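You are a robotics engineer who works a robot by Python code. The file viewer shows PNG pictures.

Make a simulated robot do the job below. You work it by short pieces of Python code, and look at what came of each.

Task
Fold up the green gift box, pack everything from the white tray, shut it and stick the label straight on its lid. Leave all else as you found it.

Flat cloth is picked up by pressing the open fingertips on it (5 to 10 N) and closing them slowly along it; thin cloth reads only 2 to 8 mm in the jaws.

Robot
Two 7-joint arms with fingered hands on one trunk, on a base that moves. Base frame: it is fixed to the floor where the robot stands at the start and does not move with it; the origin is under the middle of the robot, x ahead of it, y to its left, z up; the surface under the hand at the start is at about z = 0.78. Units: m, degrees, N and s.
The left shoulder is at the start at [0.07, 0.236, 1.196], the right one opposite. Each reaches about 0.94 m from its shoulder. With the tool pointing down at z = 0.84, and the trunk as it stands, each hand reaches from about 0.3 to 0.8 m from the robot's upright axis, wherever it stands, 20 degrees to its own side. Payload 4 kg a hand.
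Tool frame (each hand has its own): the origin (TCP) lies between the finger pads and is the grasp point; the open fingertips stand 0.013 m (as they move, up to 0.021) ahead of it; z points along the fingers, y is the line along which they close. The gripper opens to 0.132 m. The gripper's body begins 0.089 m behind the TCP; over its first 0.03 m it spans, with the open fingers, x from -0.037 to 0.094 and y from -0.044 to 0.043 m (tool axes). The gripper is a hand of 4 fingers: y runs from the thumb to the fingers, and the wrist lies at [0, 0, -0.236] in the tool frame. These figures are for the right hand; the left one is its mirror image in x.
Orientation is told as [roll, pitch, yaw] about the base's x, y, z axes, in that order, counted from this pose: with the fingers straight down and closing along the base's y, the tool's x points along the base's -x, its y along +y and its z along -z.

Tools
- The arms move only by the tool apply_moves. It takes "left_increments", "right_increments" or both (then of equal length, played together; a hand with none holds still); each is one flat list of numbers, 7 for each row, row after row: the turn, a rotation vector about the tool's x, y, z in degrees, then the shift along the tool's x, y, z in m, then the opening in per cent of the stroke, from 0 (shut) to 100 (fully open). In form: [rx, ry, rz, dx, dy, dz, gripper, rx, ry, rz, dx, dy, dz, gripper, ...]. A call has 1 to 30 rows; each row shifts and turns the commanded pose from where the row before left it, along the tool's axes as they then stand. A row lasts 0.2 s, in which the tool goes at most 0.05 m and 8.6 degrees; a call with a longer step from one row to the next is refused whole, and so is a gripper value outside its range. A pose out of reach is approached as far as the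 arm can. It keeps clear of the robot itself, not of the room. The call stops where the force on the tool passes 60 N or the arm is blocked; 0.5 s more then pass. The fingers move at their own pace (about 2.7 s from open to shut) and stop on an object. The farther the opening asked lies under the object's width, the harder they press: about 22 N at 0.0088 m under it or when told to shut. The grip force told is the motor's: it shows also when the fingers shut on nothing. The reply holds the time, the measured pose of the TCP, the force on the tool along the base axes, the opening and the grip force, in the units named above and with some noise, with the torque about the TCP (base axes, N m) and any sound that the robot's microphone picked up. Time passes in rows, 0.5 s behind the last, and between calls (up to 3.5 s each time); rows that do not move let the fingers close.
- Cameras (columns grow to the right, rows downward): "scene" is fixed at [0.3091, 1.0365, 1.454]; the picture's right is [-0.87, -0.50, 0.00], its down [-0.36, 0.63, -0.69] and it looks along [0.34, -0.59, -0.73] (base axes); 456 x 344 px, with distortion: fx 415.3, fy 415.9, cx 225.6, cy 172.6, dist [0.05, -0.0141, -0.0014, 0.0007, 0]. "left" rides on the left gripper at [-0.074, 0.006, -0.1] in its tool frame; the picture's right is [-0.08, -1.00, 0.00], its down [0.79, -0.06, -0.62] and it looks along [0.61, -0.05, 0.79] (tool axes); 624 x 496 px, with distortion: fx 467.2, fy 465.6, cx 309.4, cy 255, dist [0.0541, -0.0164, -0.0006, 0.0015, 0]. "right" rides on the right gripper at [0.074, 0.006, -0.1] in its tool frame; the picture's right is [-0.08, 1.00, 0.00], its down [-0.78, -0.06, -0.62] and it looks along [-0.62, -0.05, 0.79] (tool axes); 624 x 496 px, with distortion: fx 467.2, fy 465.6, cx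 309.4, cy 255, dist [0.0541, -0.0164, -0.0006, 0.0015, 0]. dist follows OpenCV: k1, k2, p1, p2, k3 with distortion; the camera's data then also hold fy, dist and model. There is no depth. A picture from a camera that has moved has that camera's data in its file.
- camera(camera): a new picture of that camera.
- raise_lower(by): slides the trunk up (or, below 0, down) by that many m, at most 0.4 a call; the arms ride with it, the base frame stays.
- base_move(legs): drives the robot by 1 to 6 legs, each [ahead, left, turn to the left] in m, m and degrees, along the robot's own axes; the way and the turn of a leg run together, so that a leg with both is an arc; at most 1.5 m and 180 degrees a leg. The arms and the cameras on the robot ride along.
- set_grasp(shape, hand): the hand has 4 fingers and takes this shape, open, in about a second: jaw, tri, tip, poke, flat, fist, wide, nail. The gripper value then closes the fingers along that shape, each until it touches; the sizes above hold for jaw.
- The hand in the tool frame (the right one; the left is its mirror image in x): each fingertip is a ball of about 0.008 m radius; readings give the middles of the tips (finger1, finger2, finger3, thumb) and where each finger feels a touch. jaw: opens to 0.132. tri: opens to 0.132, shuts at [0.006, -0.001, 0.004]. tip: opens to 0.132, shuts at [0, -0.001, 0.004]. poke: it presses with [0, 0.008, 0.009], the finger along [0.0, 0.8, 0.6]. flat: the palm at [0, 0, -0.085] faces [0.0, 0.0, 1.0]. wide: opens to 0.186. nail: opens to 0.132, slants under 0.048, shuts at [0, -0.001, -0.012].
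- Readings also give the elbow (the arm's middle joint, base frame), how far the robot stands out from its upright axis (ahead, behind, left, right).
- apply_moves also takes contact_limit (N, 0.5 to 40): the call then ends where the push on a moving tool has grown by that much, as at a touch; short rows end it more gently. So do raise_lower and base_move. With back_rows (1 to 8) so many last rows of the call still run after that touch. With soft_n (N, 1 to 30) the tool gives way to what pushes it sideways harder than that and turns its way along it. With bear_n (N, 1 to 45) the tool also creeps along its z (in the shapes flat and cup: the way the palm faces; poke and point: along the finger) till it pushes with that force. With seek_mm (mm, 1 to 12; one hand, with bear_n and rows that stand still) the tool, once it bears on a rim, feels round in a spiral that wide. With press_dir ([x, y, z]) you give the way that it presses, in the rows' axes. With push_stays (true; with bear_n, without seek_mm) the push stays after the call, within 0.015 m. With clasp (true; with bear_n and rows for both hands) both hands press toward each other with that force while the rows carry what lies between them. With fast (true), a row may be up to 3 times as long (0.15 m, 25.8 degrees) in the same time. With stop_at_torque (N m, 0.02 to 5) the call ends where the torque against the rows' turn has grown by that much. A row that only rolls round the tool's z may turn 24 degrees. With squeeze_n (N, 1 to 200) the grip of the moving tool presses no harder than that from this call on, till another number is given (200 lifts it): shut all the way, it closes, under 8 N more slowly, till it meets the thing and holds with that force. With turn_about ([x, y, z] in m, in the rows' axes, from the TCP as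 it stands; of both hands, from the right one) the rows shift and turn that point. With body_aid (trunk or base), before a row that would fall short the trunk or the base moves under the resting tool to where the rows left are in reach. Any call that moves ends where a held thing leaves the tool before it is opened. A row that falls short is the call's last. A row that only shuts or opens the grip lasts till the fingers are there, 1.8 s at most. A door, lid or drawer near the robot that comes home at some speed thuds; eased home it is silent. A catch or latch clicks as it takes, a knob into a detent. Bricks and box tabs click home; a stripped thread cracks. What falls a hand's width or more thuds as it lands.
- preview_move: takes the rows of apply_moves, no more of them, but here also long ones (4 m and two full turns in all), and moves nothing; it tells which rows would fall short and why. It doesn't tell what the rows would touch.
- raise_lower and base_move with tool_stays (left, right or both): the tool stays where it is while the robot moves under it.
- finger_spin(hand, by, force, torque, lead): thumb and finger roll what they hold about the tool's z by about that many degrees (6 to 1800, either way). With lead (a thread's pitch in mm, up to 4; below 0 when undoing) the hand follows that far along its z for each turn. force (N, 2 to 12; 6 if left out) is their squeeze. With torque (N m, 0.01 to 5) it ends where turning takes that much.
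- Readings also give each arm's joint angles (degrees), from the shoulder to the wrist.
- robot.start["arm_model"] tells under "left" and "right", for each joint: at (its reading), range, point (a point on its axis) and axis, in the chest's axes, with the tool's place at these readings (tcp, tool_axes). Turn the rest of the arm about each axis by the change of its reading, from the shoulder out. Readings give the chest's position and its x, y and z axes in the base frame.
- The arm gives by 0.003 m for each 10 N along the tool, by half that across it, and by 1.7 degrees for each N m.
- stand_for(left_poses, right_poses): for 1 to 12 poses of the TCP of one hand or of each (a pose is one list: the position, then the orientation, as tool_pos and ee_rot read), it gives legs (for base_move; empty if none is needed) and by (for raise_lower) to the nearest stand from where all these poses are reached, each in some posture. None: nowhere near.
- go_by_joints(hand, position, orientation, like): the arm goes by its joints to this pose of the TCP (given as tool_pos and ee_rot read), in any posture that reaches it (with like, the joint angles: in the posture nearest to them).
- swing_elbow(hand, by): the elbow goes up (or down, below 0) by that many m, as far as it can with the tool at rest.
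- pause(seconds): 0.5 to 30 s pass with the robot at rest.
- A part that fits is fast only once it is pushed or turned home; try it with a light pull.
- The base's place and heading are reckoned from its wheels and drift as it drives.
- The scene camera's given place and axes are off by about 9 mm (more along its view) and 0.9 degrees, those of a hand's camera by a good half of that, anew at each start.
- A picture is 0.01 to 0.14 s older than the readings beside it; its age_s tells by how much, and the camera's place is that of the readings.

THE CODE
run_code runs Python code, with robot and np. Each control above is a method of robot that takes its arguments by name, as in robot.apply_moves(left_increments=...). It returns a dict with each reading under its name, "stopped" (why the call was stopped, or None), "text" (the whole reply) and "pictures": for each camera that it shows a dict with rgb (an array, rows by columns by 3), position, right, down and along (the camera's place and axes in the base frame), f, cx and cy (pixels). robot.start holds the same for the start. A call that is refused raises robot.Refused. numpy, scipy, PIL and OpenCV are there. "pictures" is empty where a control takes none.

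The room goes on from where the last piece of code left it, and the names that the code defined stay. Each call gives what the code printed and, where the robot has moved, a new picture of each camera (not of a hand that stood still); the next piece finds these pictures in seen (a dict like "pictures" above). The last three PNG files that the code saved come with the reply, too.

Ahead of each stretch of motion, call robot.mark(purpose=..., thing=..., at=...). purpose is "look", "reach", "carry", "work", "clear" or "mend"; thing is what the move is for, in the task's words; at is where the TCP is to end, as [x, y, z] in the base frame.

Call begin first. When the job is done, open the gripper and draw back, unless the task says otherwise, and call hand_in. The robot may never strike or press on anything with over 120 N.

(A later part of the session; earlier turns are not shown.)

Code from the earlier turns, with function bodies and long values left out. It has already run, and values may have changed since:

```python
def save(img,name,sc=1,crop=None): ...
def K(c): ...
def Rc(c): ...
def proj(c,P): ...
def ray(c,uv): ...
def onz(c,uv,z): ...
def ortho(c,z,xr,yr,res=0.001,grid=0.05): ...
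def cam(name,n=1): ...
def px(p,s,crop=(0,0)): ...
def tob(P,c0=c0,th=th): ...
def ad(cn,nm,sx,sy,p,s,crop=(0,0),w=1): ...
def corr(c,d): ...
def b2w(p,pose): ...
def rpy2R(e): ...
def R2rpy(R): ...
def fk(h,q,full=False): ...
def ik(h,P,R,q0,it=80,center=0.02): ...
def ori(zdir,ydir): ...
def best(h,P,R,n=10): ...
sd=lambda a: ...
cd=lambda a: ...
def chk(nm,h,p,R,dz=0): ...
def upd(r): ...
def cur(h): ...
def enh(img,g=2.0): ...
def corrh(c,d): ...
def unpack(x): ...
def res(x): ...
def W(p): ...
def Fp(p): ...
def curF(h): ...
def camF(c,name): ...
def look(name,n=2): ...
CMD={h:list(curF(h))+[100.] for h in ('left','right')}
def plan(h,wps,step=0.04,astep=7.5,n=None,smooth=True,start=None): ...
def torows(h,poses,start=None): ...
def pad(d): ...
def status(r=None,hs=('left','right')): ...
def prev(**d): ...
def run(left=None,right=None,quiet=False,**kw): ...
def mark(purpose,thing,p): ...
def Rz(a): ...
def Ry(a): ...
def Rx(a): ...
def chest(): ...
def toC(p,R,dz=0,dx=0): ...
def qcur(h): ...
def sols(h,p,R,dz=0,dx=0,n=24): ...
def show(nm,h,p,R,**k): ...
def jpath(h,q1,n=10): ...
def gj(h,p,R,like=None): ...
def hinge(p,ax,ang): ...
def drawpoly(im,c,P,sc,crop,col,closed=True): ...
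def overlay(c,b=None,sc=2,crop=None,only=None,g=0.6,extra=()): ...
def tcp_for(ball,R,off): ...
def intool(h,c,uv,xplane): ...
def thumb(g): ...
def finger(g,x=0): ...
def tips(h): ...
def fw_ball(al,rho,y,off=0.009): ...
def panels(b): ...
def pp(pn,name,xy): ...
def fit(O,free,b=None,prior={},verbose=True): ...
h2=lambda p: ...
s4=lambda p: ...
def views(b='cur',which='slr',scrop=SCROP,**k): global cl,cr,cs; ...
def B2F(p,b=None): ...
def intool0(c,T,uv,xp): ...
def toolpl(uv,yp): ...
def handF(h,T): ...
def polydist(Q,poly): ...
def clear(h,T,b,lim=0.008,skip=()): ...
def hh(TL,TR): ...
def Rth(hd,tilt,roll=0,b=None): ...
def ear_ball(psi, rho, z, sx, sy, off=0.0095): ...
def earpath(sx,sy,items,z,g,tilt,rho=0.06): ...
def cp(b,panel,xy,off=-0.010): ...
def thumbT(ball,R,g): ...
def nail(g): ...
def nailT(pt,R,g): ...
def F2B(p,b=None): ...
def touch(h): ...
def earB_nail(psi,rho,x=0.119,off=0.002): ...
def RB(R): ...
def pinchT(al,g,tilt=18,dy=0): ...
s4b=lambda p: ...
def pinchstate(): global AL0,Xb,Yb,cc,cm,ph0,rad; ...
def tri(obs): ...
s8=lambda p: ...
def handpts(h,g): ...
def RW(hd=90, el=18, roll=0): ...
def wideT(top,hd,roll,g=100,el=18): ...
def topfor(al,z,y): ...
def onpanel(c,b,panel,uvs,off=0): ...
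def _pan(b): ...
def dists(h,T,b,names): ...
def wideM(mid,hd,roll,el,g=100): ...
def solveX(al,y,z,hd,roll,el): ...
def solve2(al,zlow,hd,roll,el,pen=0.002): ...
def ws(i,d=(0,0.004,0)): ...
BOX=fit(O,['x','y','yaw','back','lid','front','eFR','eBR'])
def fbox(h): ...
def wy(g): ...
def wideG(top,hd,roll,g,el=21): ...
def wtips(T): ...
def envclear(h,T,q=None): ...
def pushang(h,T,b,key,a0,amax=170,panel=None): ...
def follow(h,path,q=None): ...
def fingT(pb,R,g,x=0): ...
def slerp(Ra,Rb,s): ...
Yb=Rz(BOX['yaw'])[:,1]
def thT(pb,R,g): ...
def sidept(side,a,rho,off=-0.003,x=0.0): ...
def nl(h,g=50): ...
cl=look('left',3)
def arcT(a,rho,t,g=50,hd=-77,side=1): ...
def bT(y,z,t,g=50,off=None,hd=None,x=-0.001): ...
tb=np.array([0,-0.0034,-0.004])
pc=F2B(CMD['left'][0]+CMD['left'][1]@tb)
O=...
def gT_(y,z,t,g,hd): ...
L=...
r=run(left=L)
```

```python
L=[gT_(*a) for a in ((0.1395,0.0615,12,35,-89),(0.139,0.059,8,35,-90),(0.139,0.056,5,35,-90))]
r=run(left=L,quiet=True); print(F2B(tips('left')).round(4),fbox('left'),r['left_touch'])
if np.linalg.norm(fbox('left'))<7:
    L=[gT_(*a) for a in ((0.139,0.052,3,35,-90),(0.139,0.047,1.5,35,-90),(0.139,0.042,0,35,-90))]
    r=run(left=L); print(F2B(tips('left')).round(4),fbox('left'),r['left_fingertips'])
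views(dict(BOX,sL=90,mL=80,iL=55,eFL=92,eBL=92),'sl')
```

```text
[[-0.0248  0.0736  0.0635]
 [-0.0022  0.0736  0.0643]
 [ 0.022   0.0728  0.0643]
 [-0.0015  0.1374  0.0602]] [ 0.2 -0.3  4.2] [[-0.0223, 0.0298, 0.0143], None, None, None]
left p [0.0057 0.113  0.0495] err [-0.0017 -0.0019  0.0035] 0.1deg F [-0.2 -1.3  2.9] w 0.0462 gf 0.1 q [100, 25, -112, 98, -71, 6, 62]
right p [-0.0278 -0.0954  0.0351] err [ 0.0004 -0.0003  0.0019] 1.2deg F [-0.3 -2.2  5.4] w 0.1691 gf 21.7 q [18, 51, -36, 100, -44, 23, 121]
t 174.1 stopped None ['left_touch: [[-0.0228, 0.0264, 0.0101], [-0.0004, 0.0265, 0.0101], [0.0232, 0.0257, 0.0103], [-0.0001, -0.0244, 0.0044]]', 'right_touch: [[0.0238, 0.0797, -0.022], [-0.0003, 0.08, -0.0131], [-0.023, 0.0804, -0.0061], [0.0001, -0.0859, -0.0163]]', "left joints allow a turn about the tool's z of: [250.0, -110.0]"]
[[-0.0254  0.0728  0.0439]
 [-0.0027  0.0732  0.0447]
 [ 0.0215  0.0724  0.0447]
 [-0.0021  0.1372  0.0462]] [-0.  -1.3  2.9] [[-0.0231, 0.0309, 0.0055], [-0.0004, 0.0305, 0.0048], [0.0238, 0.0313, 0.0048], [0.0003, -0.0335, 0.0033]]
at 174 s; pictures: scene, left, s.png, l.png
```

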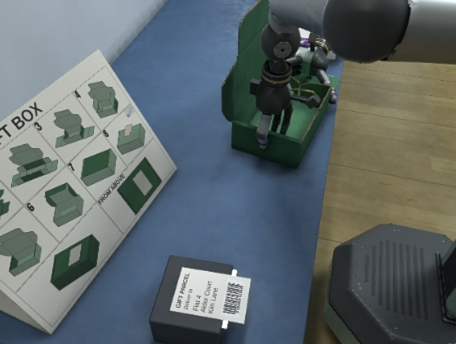

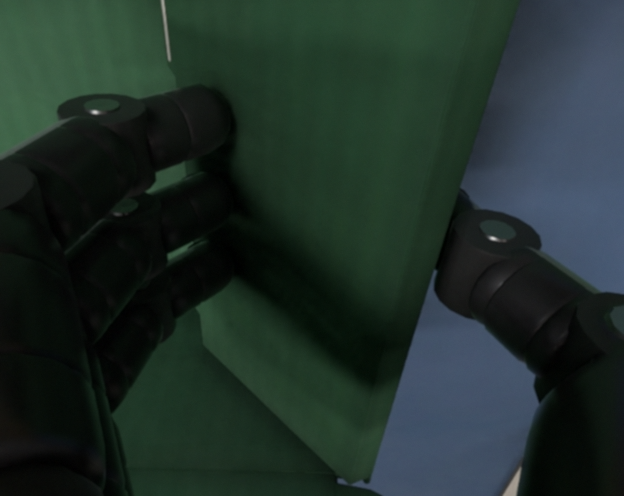

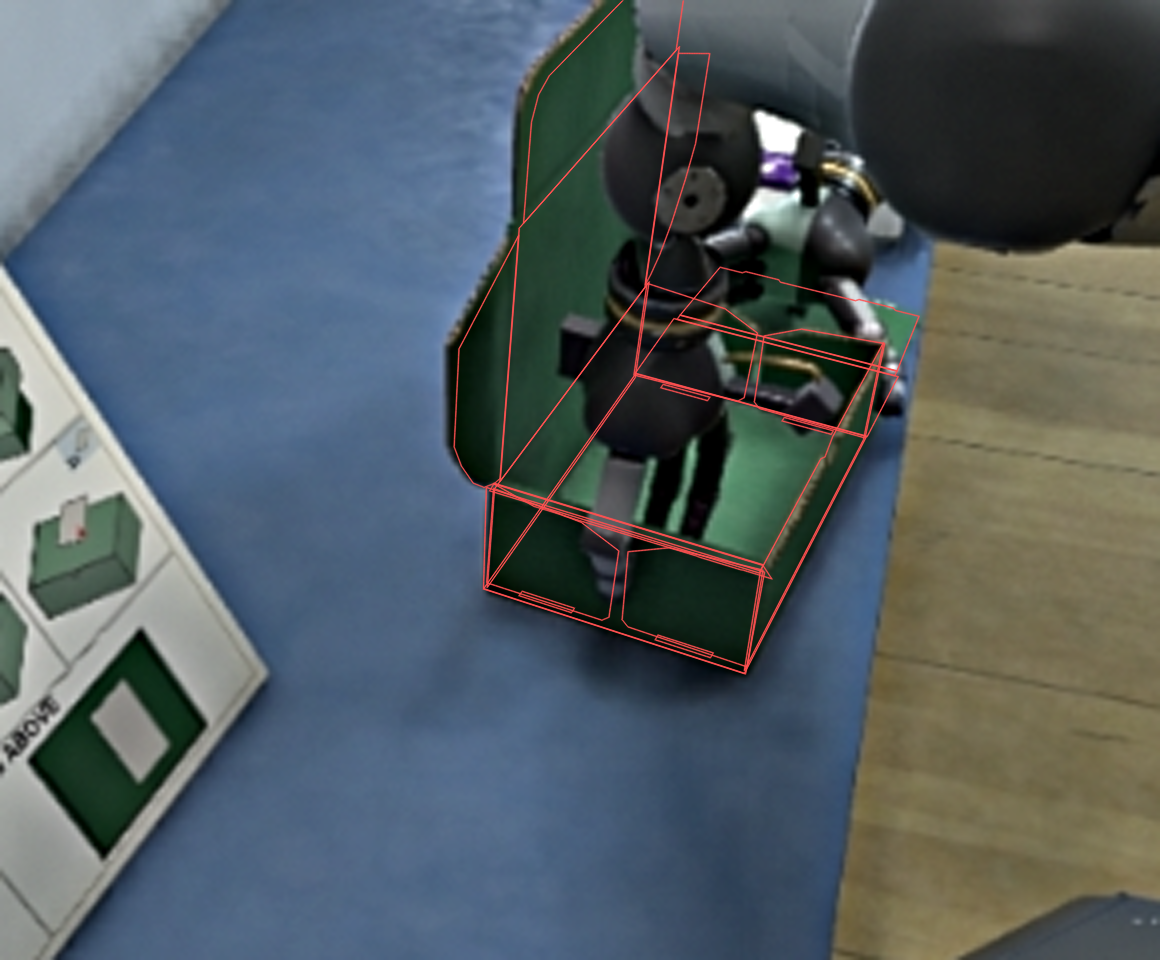

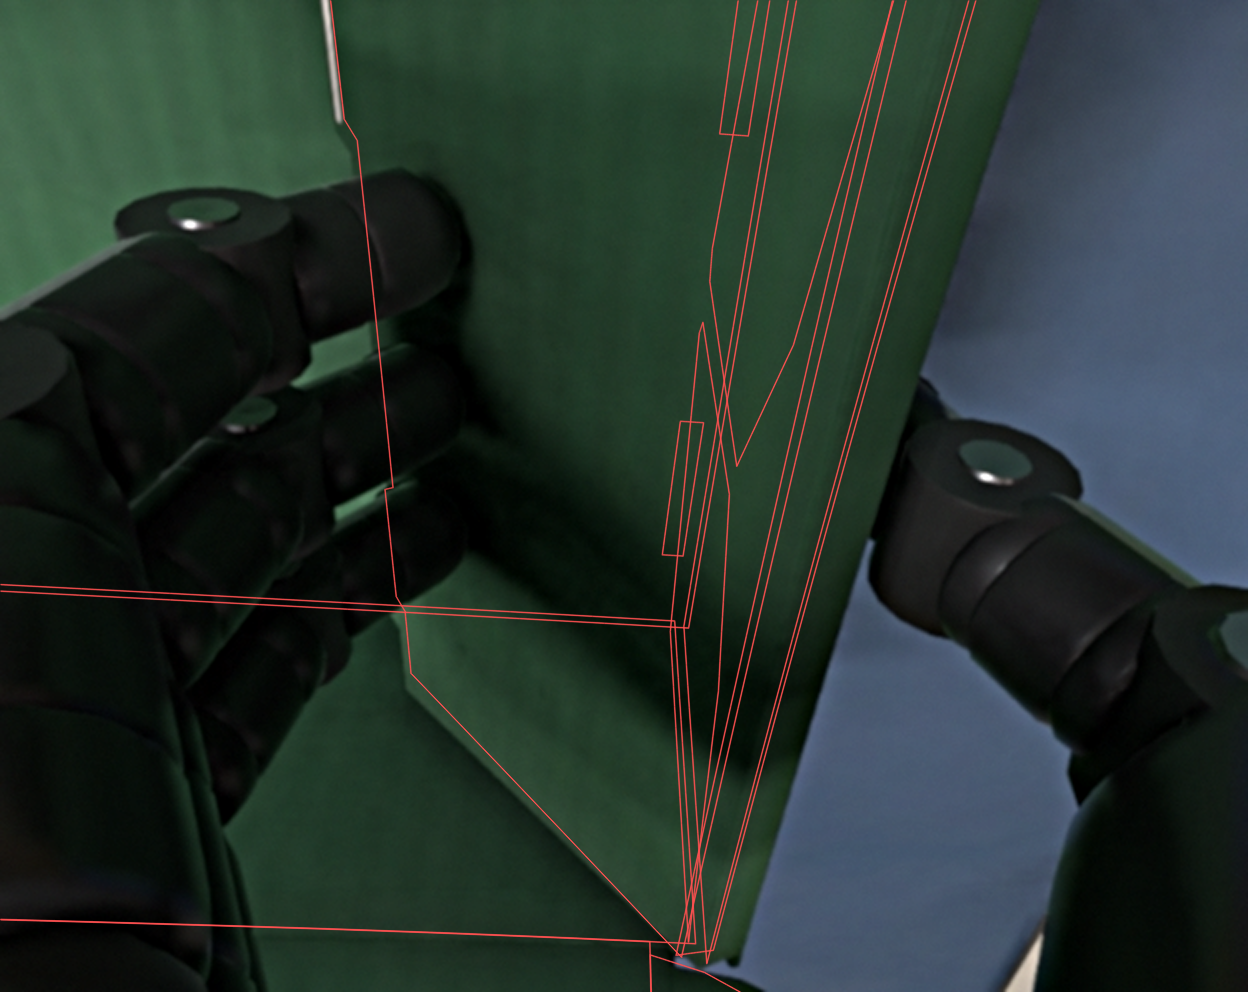

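```python
L=[gT_(0.139,z,0,g,-90) for z,g in ((0.038,32),(0.034,28),(0.030,24),(0.027,20),(0.025,16),(0.0235,12),(0.0225,9))]
r=run(left=L); print(F2B(tips('left')).round(4),fbox('left'),r['left_fingertips'])
views(dict(BOX,sL=90,mL=90,iL=85,eFL=90,eBL=90),'sl')
```

```text
left p [0.0096 0.1275 0.0286] err [-0.0009 -0.0042  0.0021] 0.3deg F [-0.8 -2.2 -0.6] w 0.0266 gf 9.6 q [98, 26, -113, 97, -69, 4, 60]
right p [-0.0277 -0.0953  0.0351] err [ 0.0005 -0.0002  0.0019] 1.2deg F [0.3 0.  6.5] w 0.1692 gf 22.2 q [18, 51, -36, 100, -44, 23, 121]
t 176.0 stopped None ['left_touch: [[-0.023, 0.0151, 0.0061], [0.0, 0.0145, 0.006], [0.0233, 0.0146, 0.0056], [-0.0001, -0.0085, 0.0024]]', 'right_touch: [[0.0244, 0.0804, -0.0217], [0.0004, 0.0801, -0.0139], [-0.0226, 0.08, -0.0064], [-0.0001, -0.0853, -0.0155]]', "left joints allow a turn about the tool's z of: [240.0, -110.0]"]
[[-0.0239  0.096   0.0238]
 [-0.001   0.098   0.0239]
 [ 0.0218  0.0974  0.0236]
 [-0.0013  0.1361  0.0261]] [-0.4 -2.3 -0.6] [[-0.0229, 0.0227, 0.0049], [0.0, 0.0207, 0.0048], [0.0229, 0.0214, 0.0051], [-0.0002, -0.0173, 0.0024]]
at 177 s; pictures: scene, left, s.png, l.png
```

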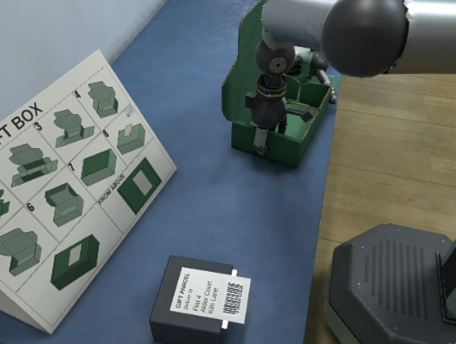

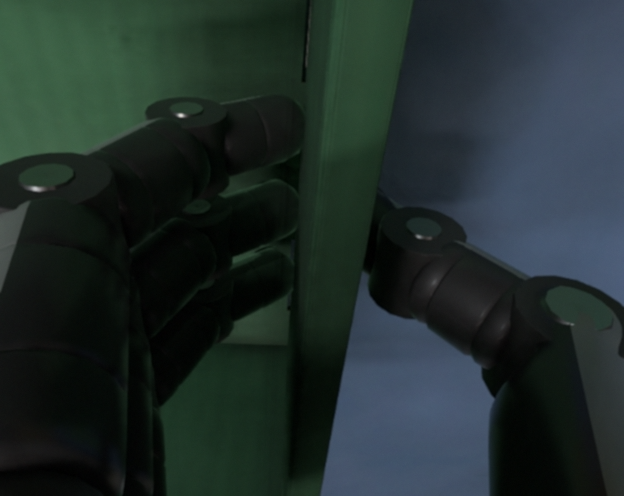

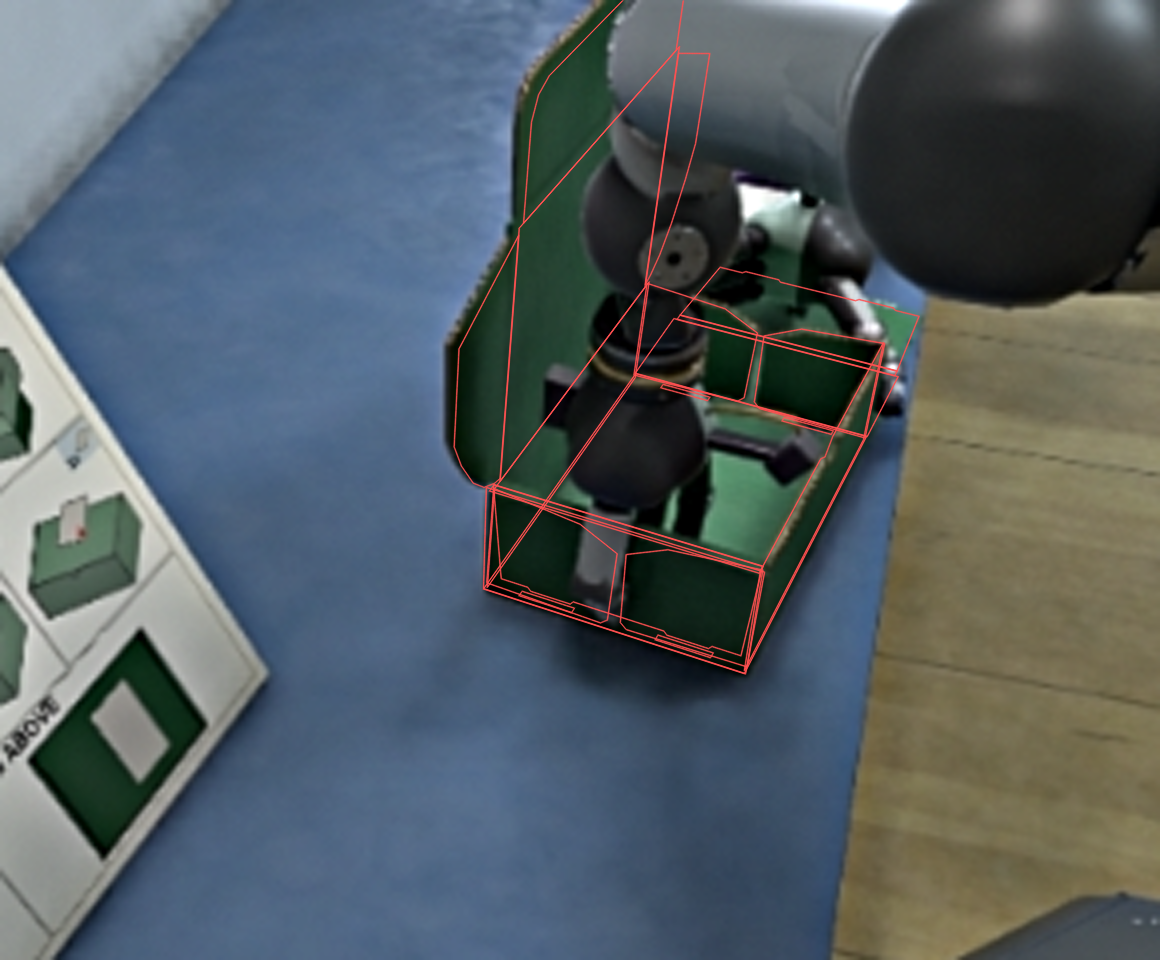

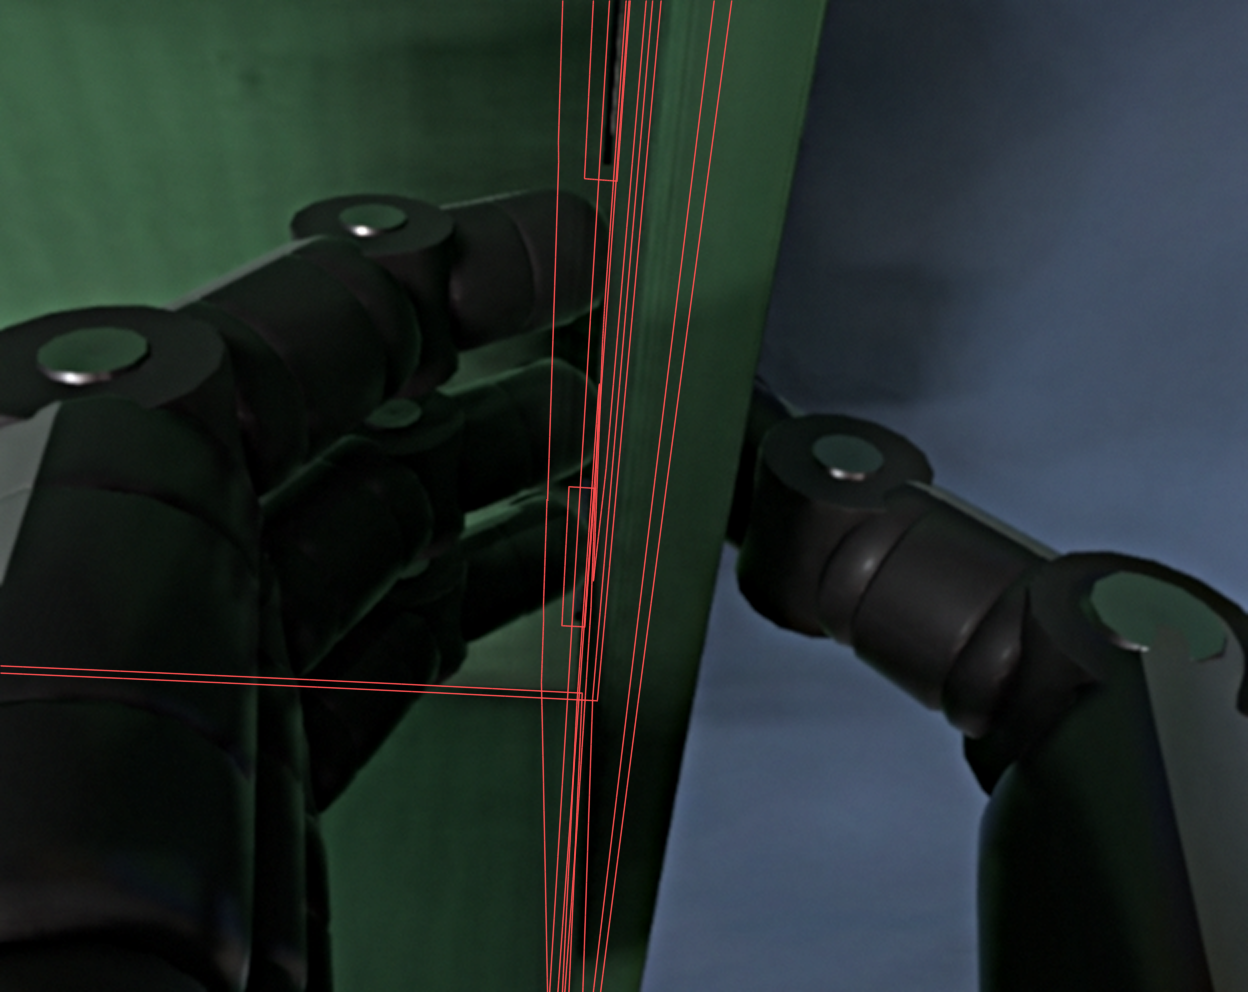

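```python
print([l for l in r['text'].split('\n') if 'sound' in l.lower() or 'click' in l.lower()])
p,R,g=CMD['left']
r=run(left=[(p,R,0),(p,R,0),(p-[0,0,0.0015],R,0),(p-[0,0,0.003],R,0),(p-[0,0,0.003],R,0)]); print(F2B(tips('left')).round(4),fbox('left'),r['left_fingertips'])
views(dict(BOX,sL=90,mL=90,iL=90,eFL=90,eBL=90),'sl'); save(overlay(cl,None,3,(200,0,460,300),g=1.2),'l2.png')
```

```text
[]
left p [0.0085 0.1323 0.0266] err [-0.002   0.0005  0.0031] 0.2deg F [0.5 4.7 3.5] w 0.0118 gf 22.1 q [98, 26, -113, 96, -69, 4, 60]
right p [-0.0278 -0.0957  0.035 ] err [ 0.0004 -0.0006  0.0018] 1.2deg F [-0.2 -1.7  5.2] w 0.1693 gf 22.0 q [18, 51, -36, 100, -44, 23, 120]
t 178.2 stopped None ['left_touch: [[-0.0225, 0.0055, 0.0038], [0.0009, 0.0045, 0.0037], [0.0225, 0.0055, 0.0046], [-0.0001, -0.0045, 0.0012]]', 'right_touch: [[0.0252, 0.0798, -0.0223], [-0.0002, 0.0803, -0.015], [-0.023, 0.0798, -0.0068], [0.0008, -0.0858, -0.0156]]', "left joints allow a turn about the tool's z of: [240.0, -110.0]"]
[[-0.0265  0.1117  0.0211]
 [-0.0034  0.1122  0.0229]
 [ 0.0207  0.1125  0.0225]
 [-0.0025  0.1346  0.026 ]] [-0.3  4.7  3.5] [[-0.0234, 0.0115, 0.0055], [-0.0004, 0.011, 0.0037], [0.0238, 0.0107, 0.0041], [0.0006, -0.0114, 0.0006]]
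at 178 s; pictures: scene, left, s.png, l.png, l2.png
```

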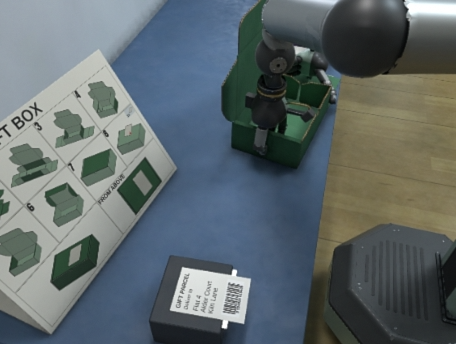

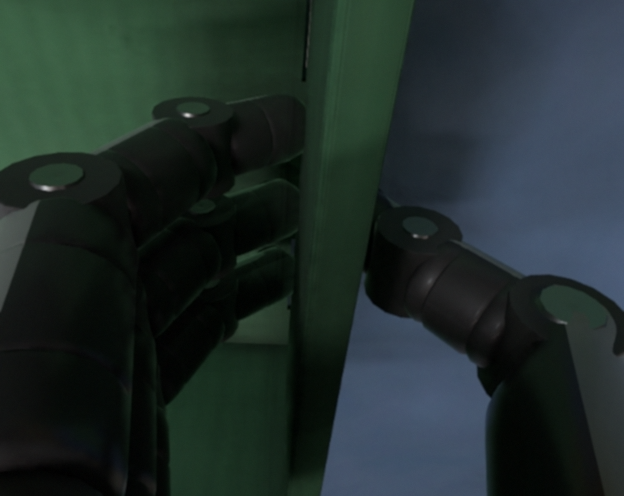

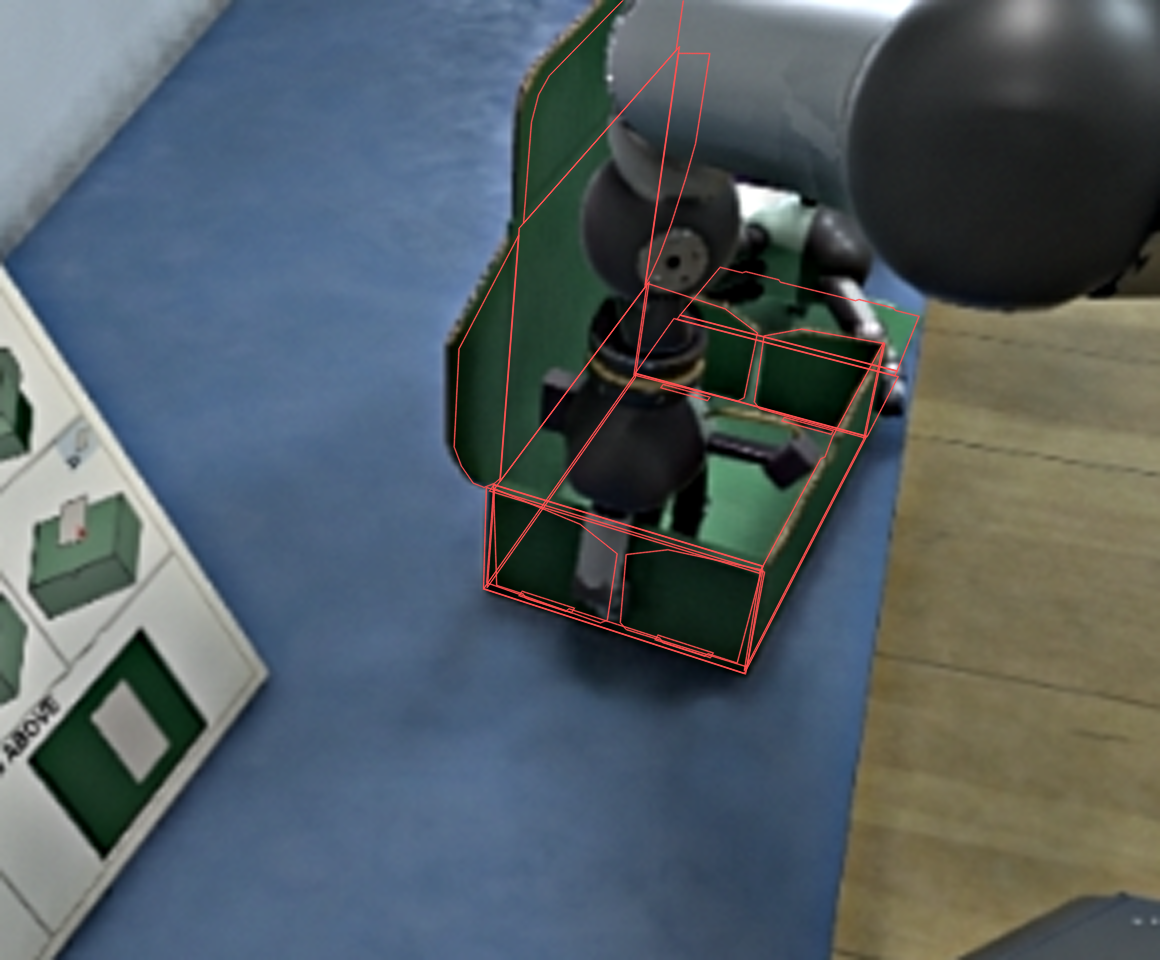

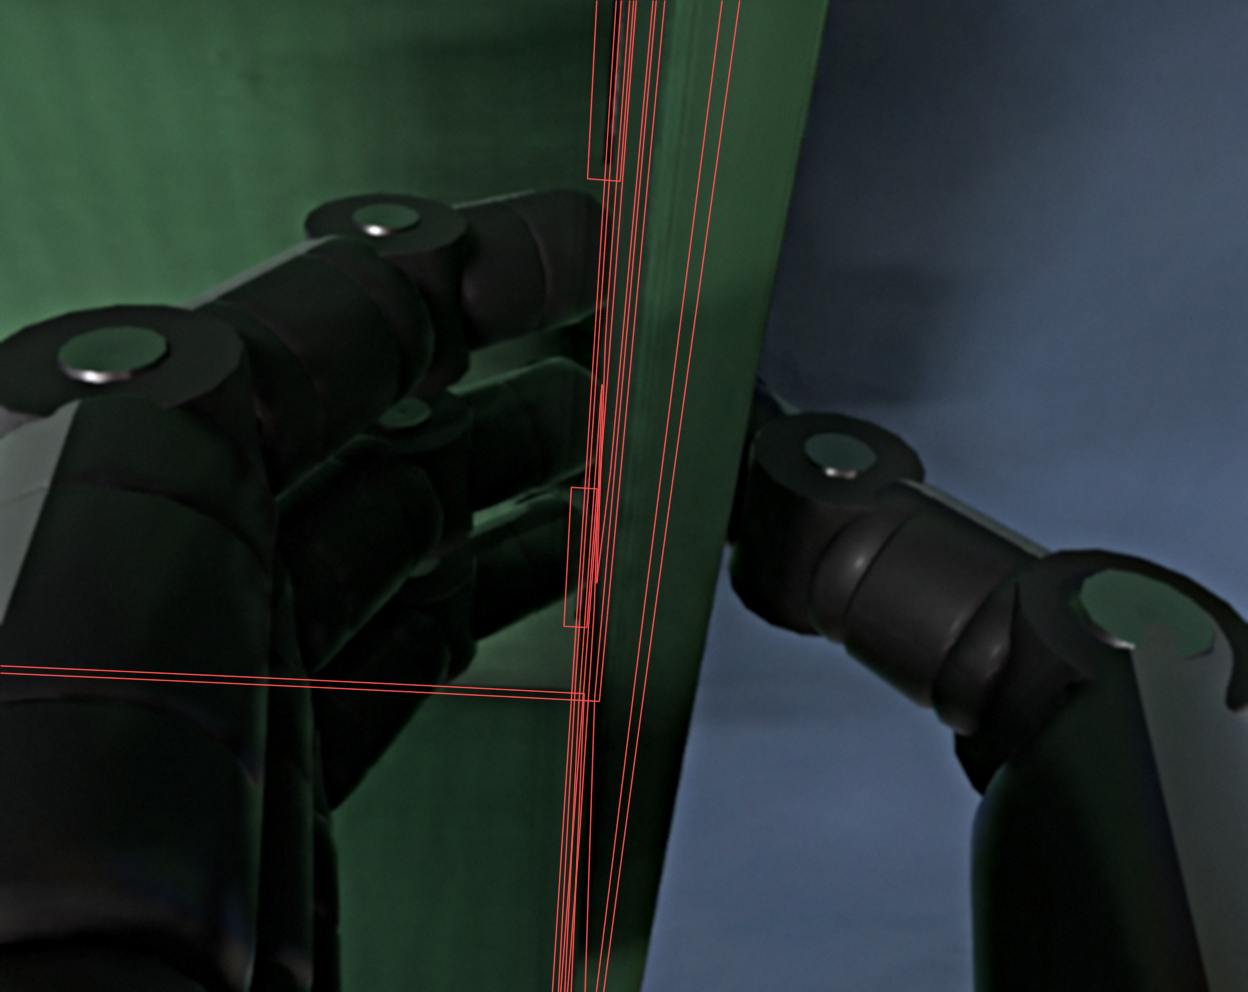

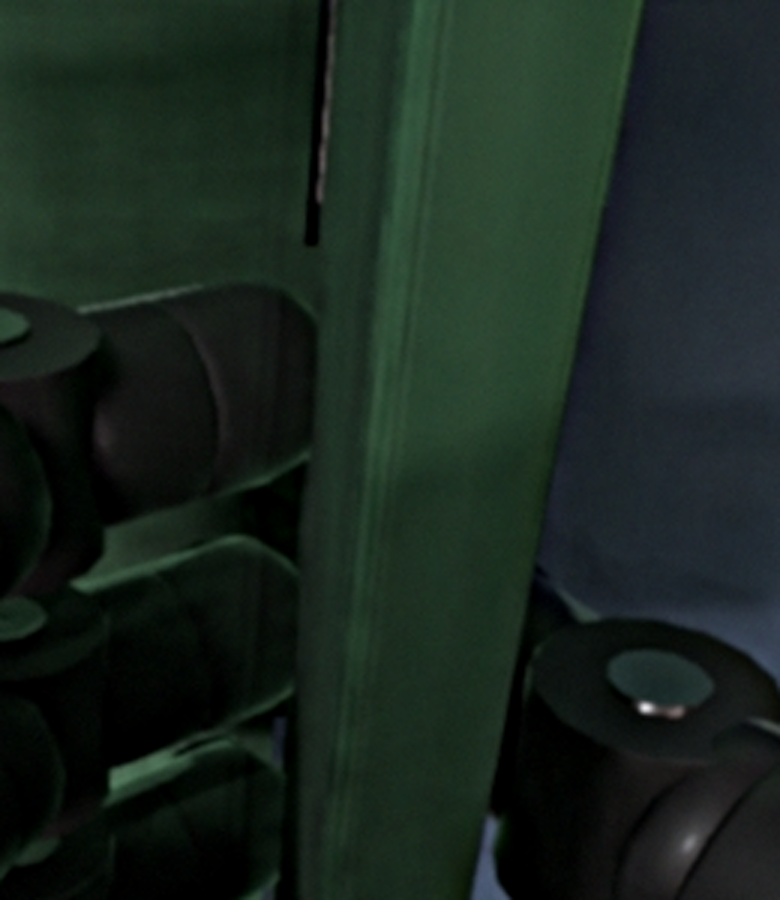

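```python
_cam0=robot.camera
def cam(name,n=1):
    ims=[]
    for i in range(n):
        r=robot.camera(camera=name); c=r['pictures'][name]; ims.append(c['rgb'].astype(np.float32))
        if r['text'].strip()!='taken': print('CAM:',r['text'])
    c=dict(c); c['rgb']=np.clip(np.mean(ims,0),0,255).astype(np.uint8); c['flt']=np.mean(ims,0)
    return c
def extra(r):
    known=('left_','right_','time_s','trunk','robot x','stands','chest','left joints','right joints')
    return [l for l in r['text'].split('\n') if not l.startswith(known)]
p,R,g=CMD['left']; p=p+Yb*0.0007
r=run(left=[(p-[0,0,d],R,0) for d in (0.0015,0.003,0.0045,0.006,0.006,0.006)],quiet=True); print(F2B(tips('left')).round(4),fbox('left'),extra(r),list(r.keys())[-8:])
cl=look('left',3); save(overlay(cl,None,3,(200,0,460,300),g=1.2),'l2.png')
```

```text
[[-0.0257  0.1109  0.0202]
 [-0.0028  0.1115  0.0221]
 [ 0.0214  0.1118  0.0218]
 [-0.0029  0.1318  0.0248]] [-2.4  5.4 16.8] [] ['right_elbow', "left joints allow a turn about the tool's z of", 'trunk travel left (down, up)', 'robot x, y, heading', 'stands out', 'chest position', 'chest axes', 'pictures']
at 180 s; pictures: scene, l2.png
```

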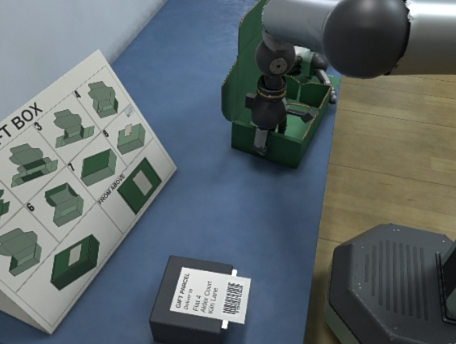

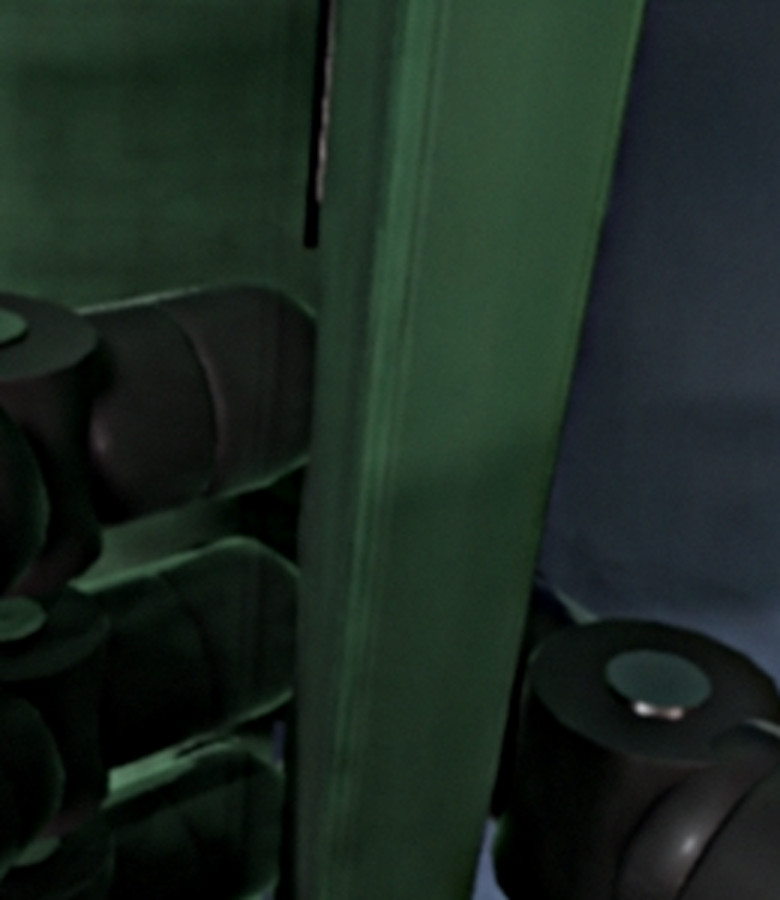

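```python
p,R,g=CMD['left']
r=run(left=[(p+[0,0,0.004],R,0),(p+[0,0,0.007],R,14),(p+[0,0,0.008],R,22),(p+[0,0,0.008],R,22)],quiet=True); print(F2B(tips('left')).round(4),fbox('left'),extra(r),r.get('left_touch'),r['left_width'])
cl=look('left',3); save(overlay(cl,None,3,(200,0,460,300),g=1.2),'l2.png'); cs=look('scene',4); save(overlay(cs,None,6,(200,60,350,190)),'s.png')
```

```text
[[-0.0243  0.0992  0.0218]
 [-0.0017  0.0993  0.0223]
 [ 0.0216  0.0988  0.022 ]
 [-0.0016  0.1454  0.0239]] [ 0.4 -1.7  0.3] [] [[-0.0219, 0.0157, 0.0069], [0.0001, 0.0163, 0.0057], [0.0223, 0.0164, 0.0074], None] 0.0297
at 182 s; pictures: scene, left, l2.png, s.png
```

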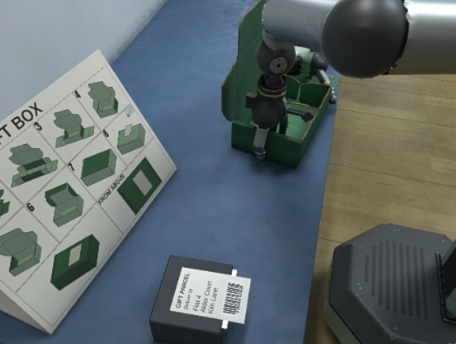

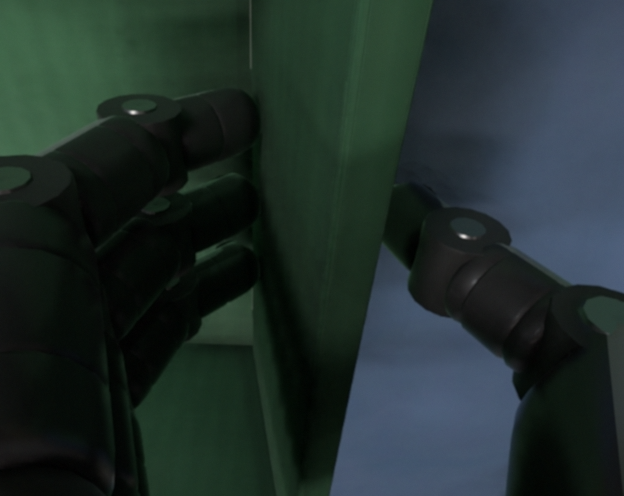

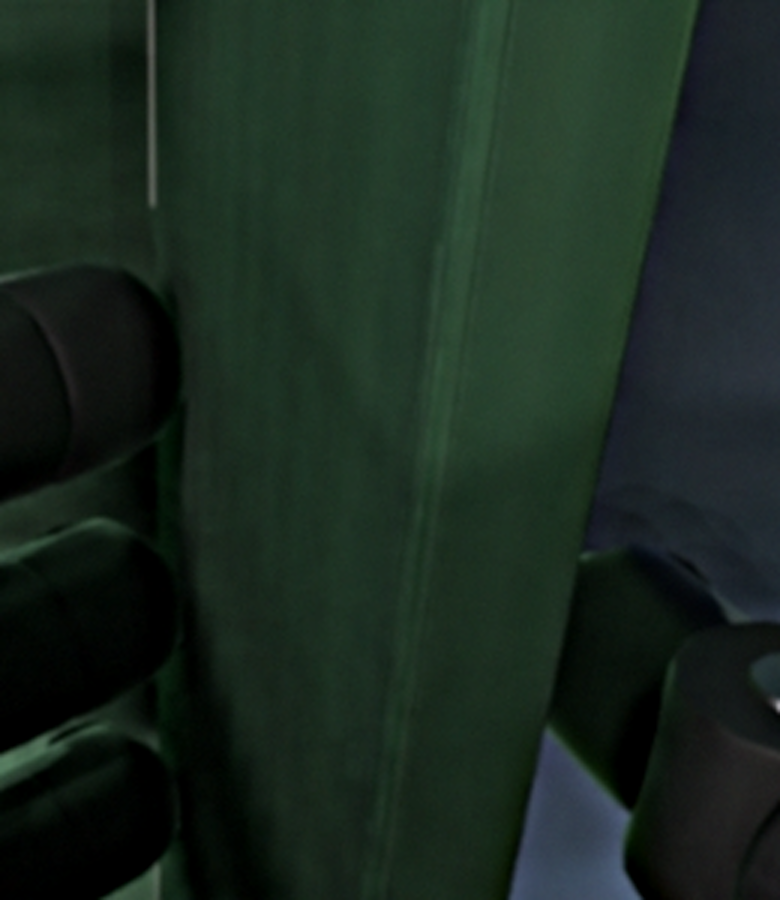

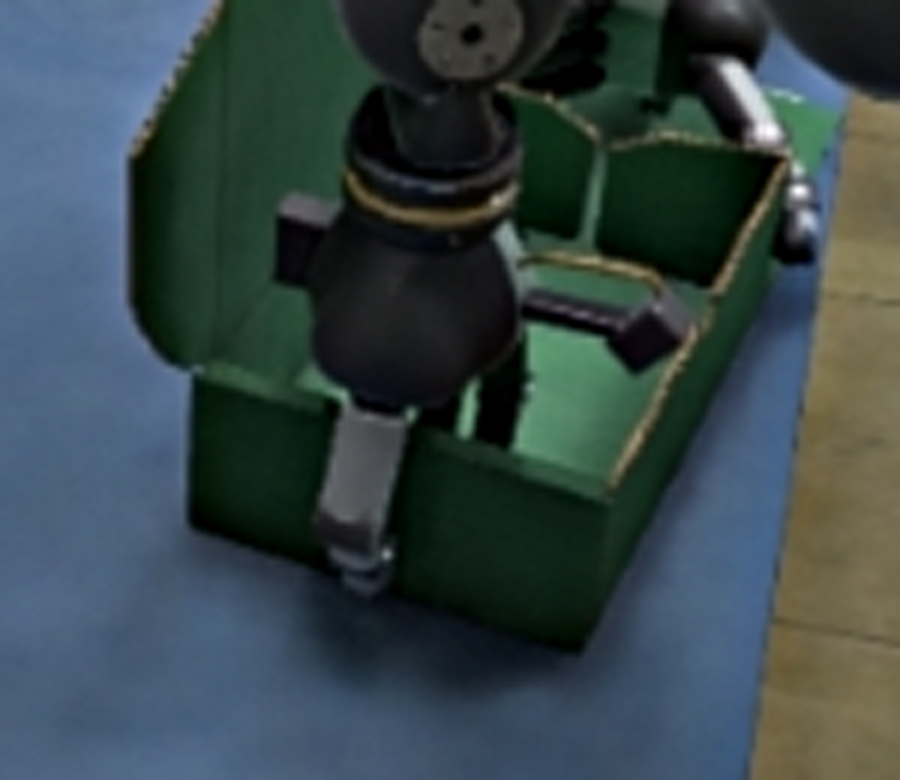

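```python
p,R,g=CMD['left']; p=p+Yb*0.0015+[0,0,0.003]
mark('work','left inner wall of the gift box',p-[0,0,0.012])
r=run(left=[(p,R,10),(p,R,0),(p,R,0),(p,R,0)],quiet=True); print(F2B(tips('left')).round(4),fbox('left'),extra(r),r['left_grasp_force'])
r=run(left=[(p-[0,0,d],Rth(-90,t),0) for d,t in ((0.002,-1),(0.004,-2),(0.006,-3),(0.008,-4),(0.010,-5),(0.012,-6),(0.012,-6),(0.012,-6))],quiet=True); print(F2B(tips('left')).round(4),fbox('left'),extra(r),r['left_wrist_torque'])
cl=look('left',3); save(overlay(cl,None,3,(200,0,460,300),g=1.2),'l2.png')
```

```text
[[-0.0243  0.111   0.026 ]
 [-0.0013  0.111   0.0261]
 [ 0.0223  0.1114  0.026 ]
 [-0.0012  0.1338  0.0292]] [-0.   4.9  0.2] [] 21.6
[[-0.0256  0.1109  0.0208]
 [-0.0024  0.1112  0.0215]
 [ 0.0193  0.1101  0.0219]
 [-0.0027  0.1331  0.0256]] [-3.2  8.  18. ] [] [-0.13, -0.01, -0.06]
at 185 s; pictures: scene, left, l2.png
```

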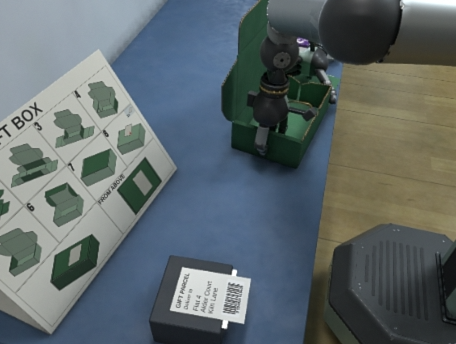

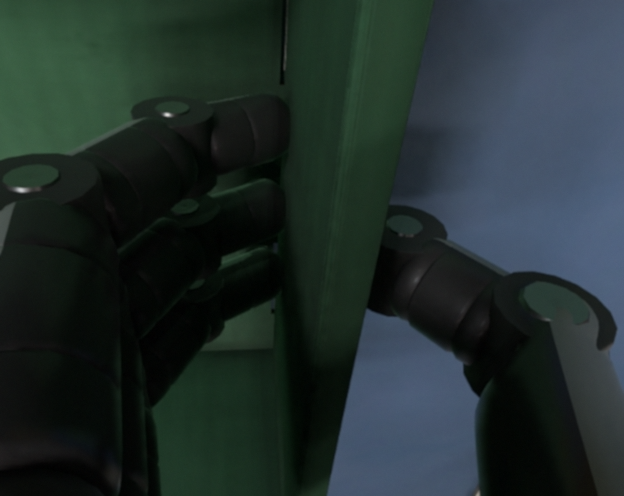

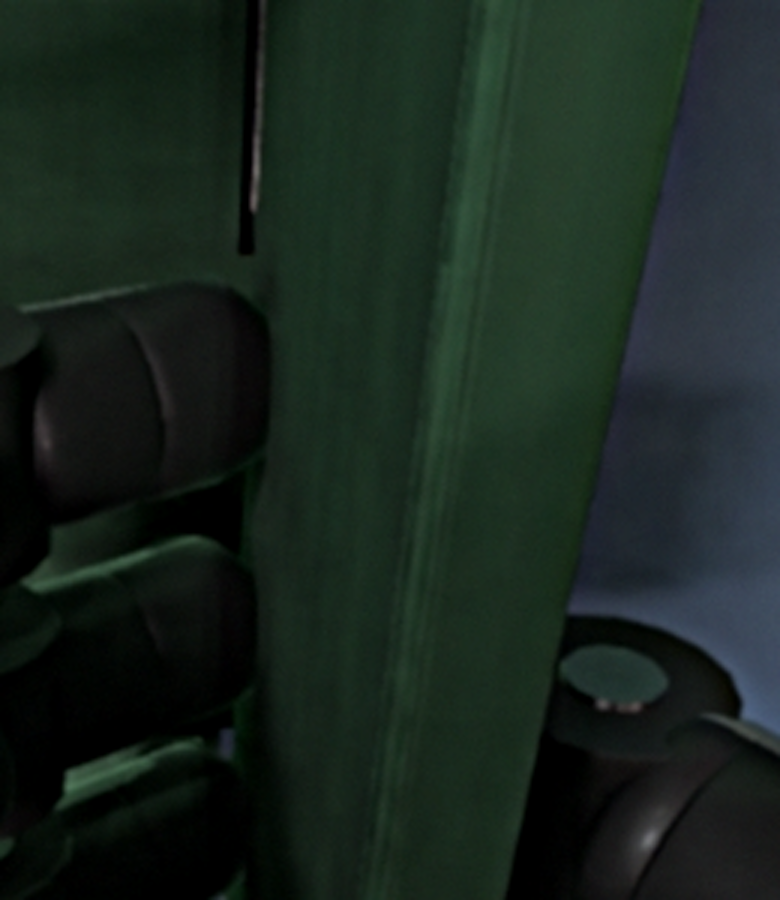

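```python
p,R,g=CMD['left']
r=run(left=[(p+Yb*y-[0,0,d],R,0) for y,d in ((0.002,0),(0.004,0),(0.0055,0.001),(0.006,0.002),(0.006,0.003),(0.006,0.003))],quiet=True); print(F2B(tips('left')).round(4),fbox('left'),fbox('right'),extra(r),r['left_wrist_torque'],r['left_touch'])
cl=look('left',3); save(overlay(cl,None,3,(200,0,460,300),g=1.2),'l2.png')
```

```text
[[-0.0246  0.1108  0.0196]
 [-0.0009  0.1108  0.0199]
 [ 0.0213  0.1114  0.0194]
 [-0.0016  0.133   0.0245]] [-3.  -0.4 19.8] [ 1.7 -0.8  4.3] [] [-0.19, -0.01, -0.06] [[-0.0231, 0.0102, 0.0046], [-0.0004, 0.0096, 0.0036], [0.0229, 0.0098, 0.0033], [0.0009, 0.0007, 0.0001]]
at 187 s; pictures: scene, l2.png
```

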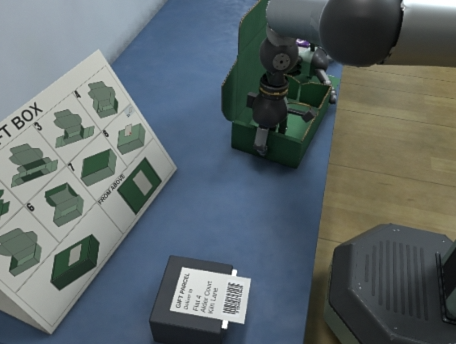

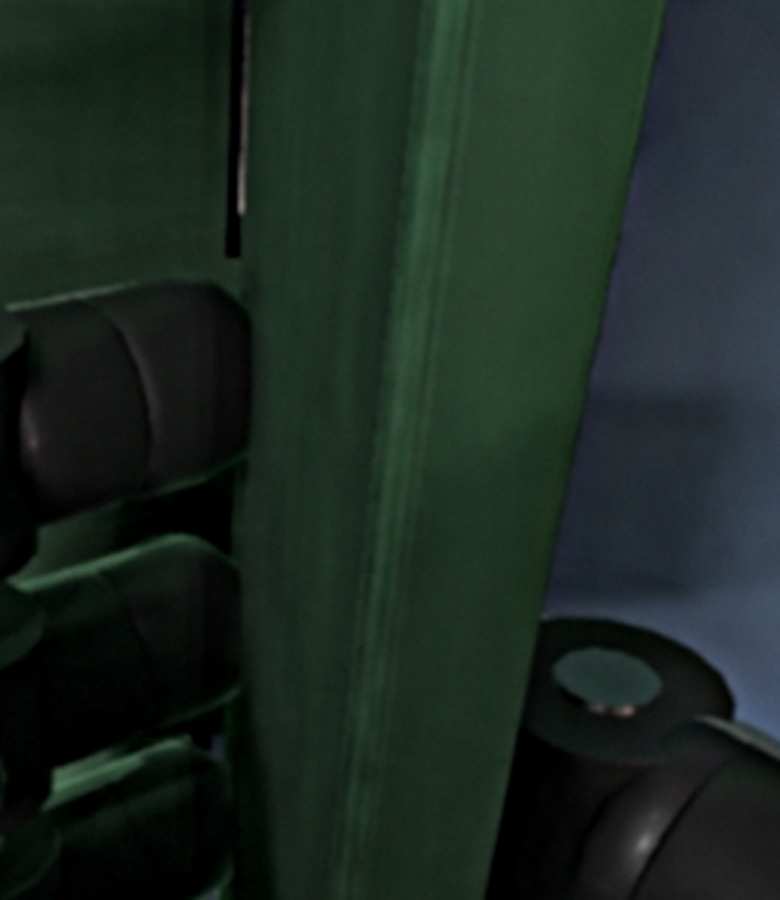

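```python
p,R,g=CMD['left']
r=run(left=[(p+Yb*y-[0,0,d],R,0) for y,d in ((0.002,0),(0.004,0.0005),(0.0055,0.0015),(0.007,0.003),(0.007,0.0045),(0.007,0.006),(0.007,0.006),(0.007,0.006))],quiet=True); print(F2B(tips('left')).round(4),fbox('left'),fbox('right'),extra(r),r['left_wrist_torque'],r['left_touch'],r['right_touch'])
cl=look('left',3); save(overlay(cl,None,3,(200,0,460,300),g=1.2),'l2.png')
```

```text
[[-0.0231  0.1122  0.0141]
 [-0.0018  0.1126  0.0134]
 [ 0.0224  0.1128  0.0145]
 [-0.001   0.134   0.0209]] [-2.9 -8.  21.7] [ 1.5 -0.3  4.8] [] [-0.31, 0.0, -0.04] [[-0.0237, 0.0118, 0.0054], [-0.0001, 0.0137, 0.0045], [0.0238, 0.0126, 0.0042], [-0.0004, 0.0026, -0.0013]] [[0.024, 0.0817, -0.0221], [0.0003, 0.0809, -0.0144], [-0.0225, 0.0809, -0.0071], [0.0012, -0.0863, -0.0163]]
at 188 s; pictures: scene, left, l2.png
```

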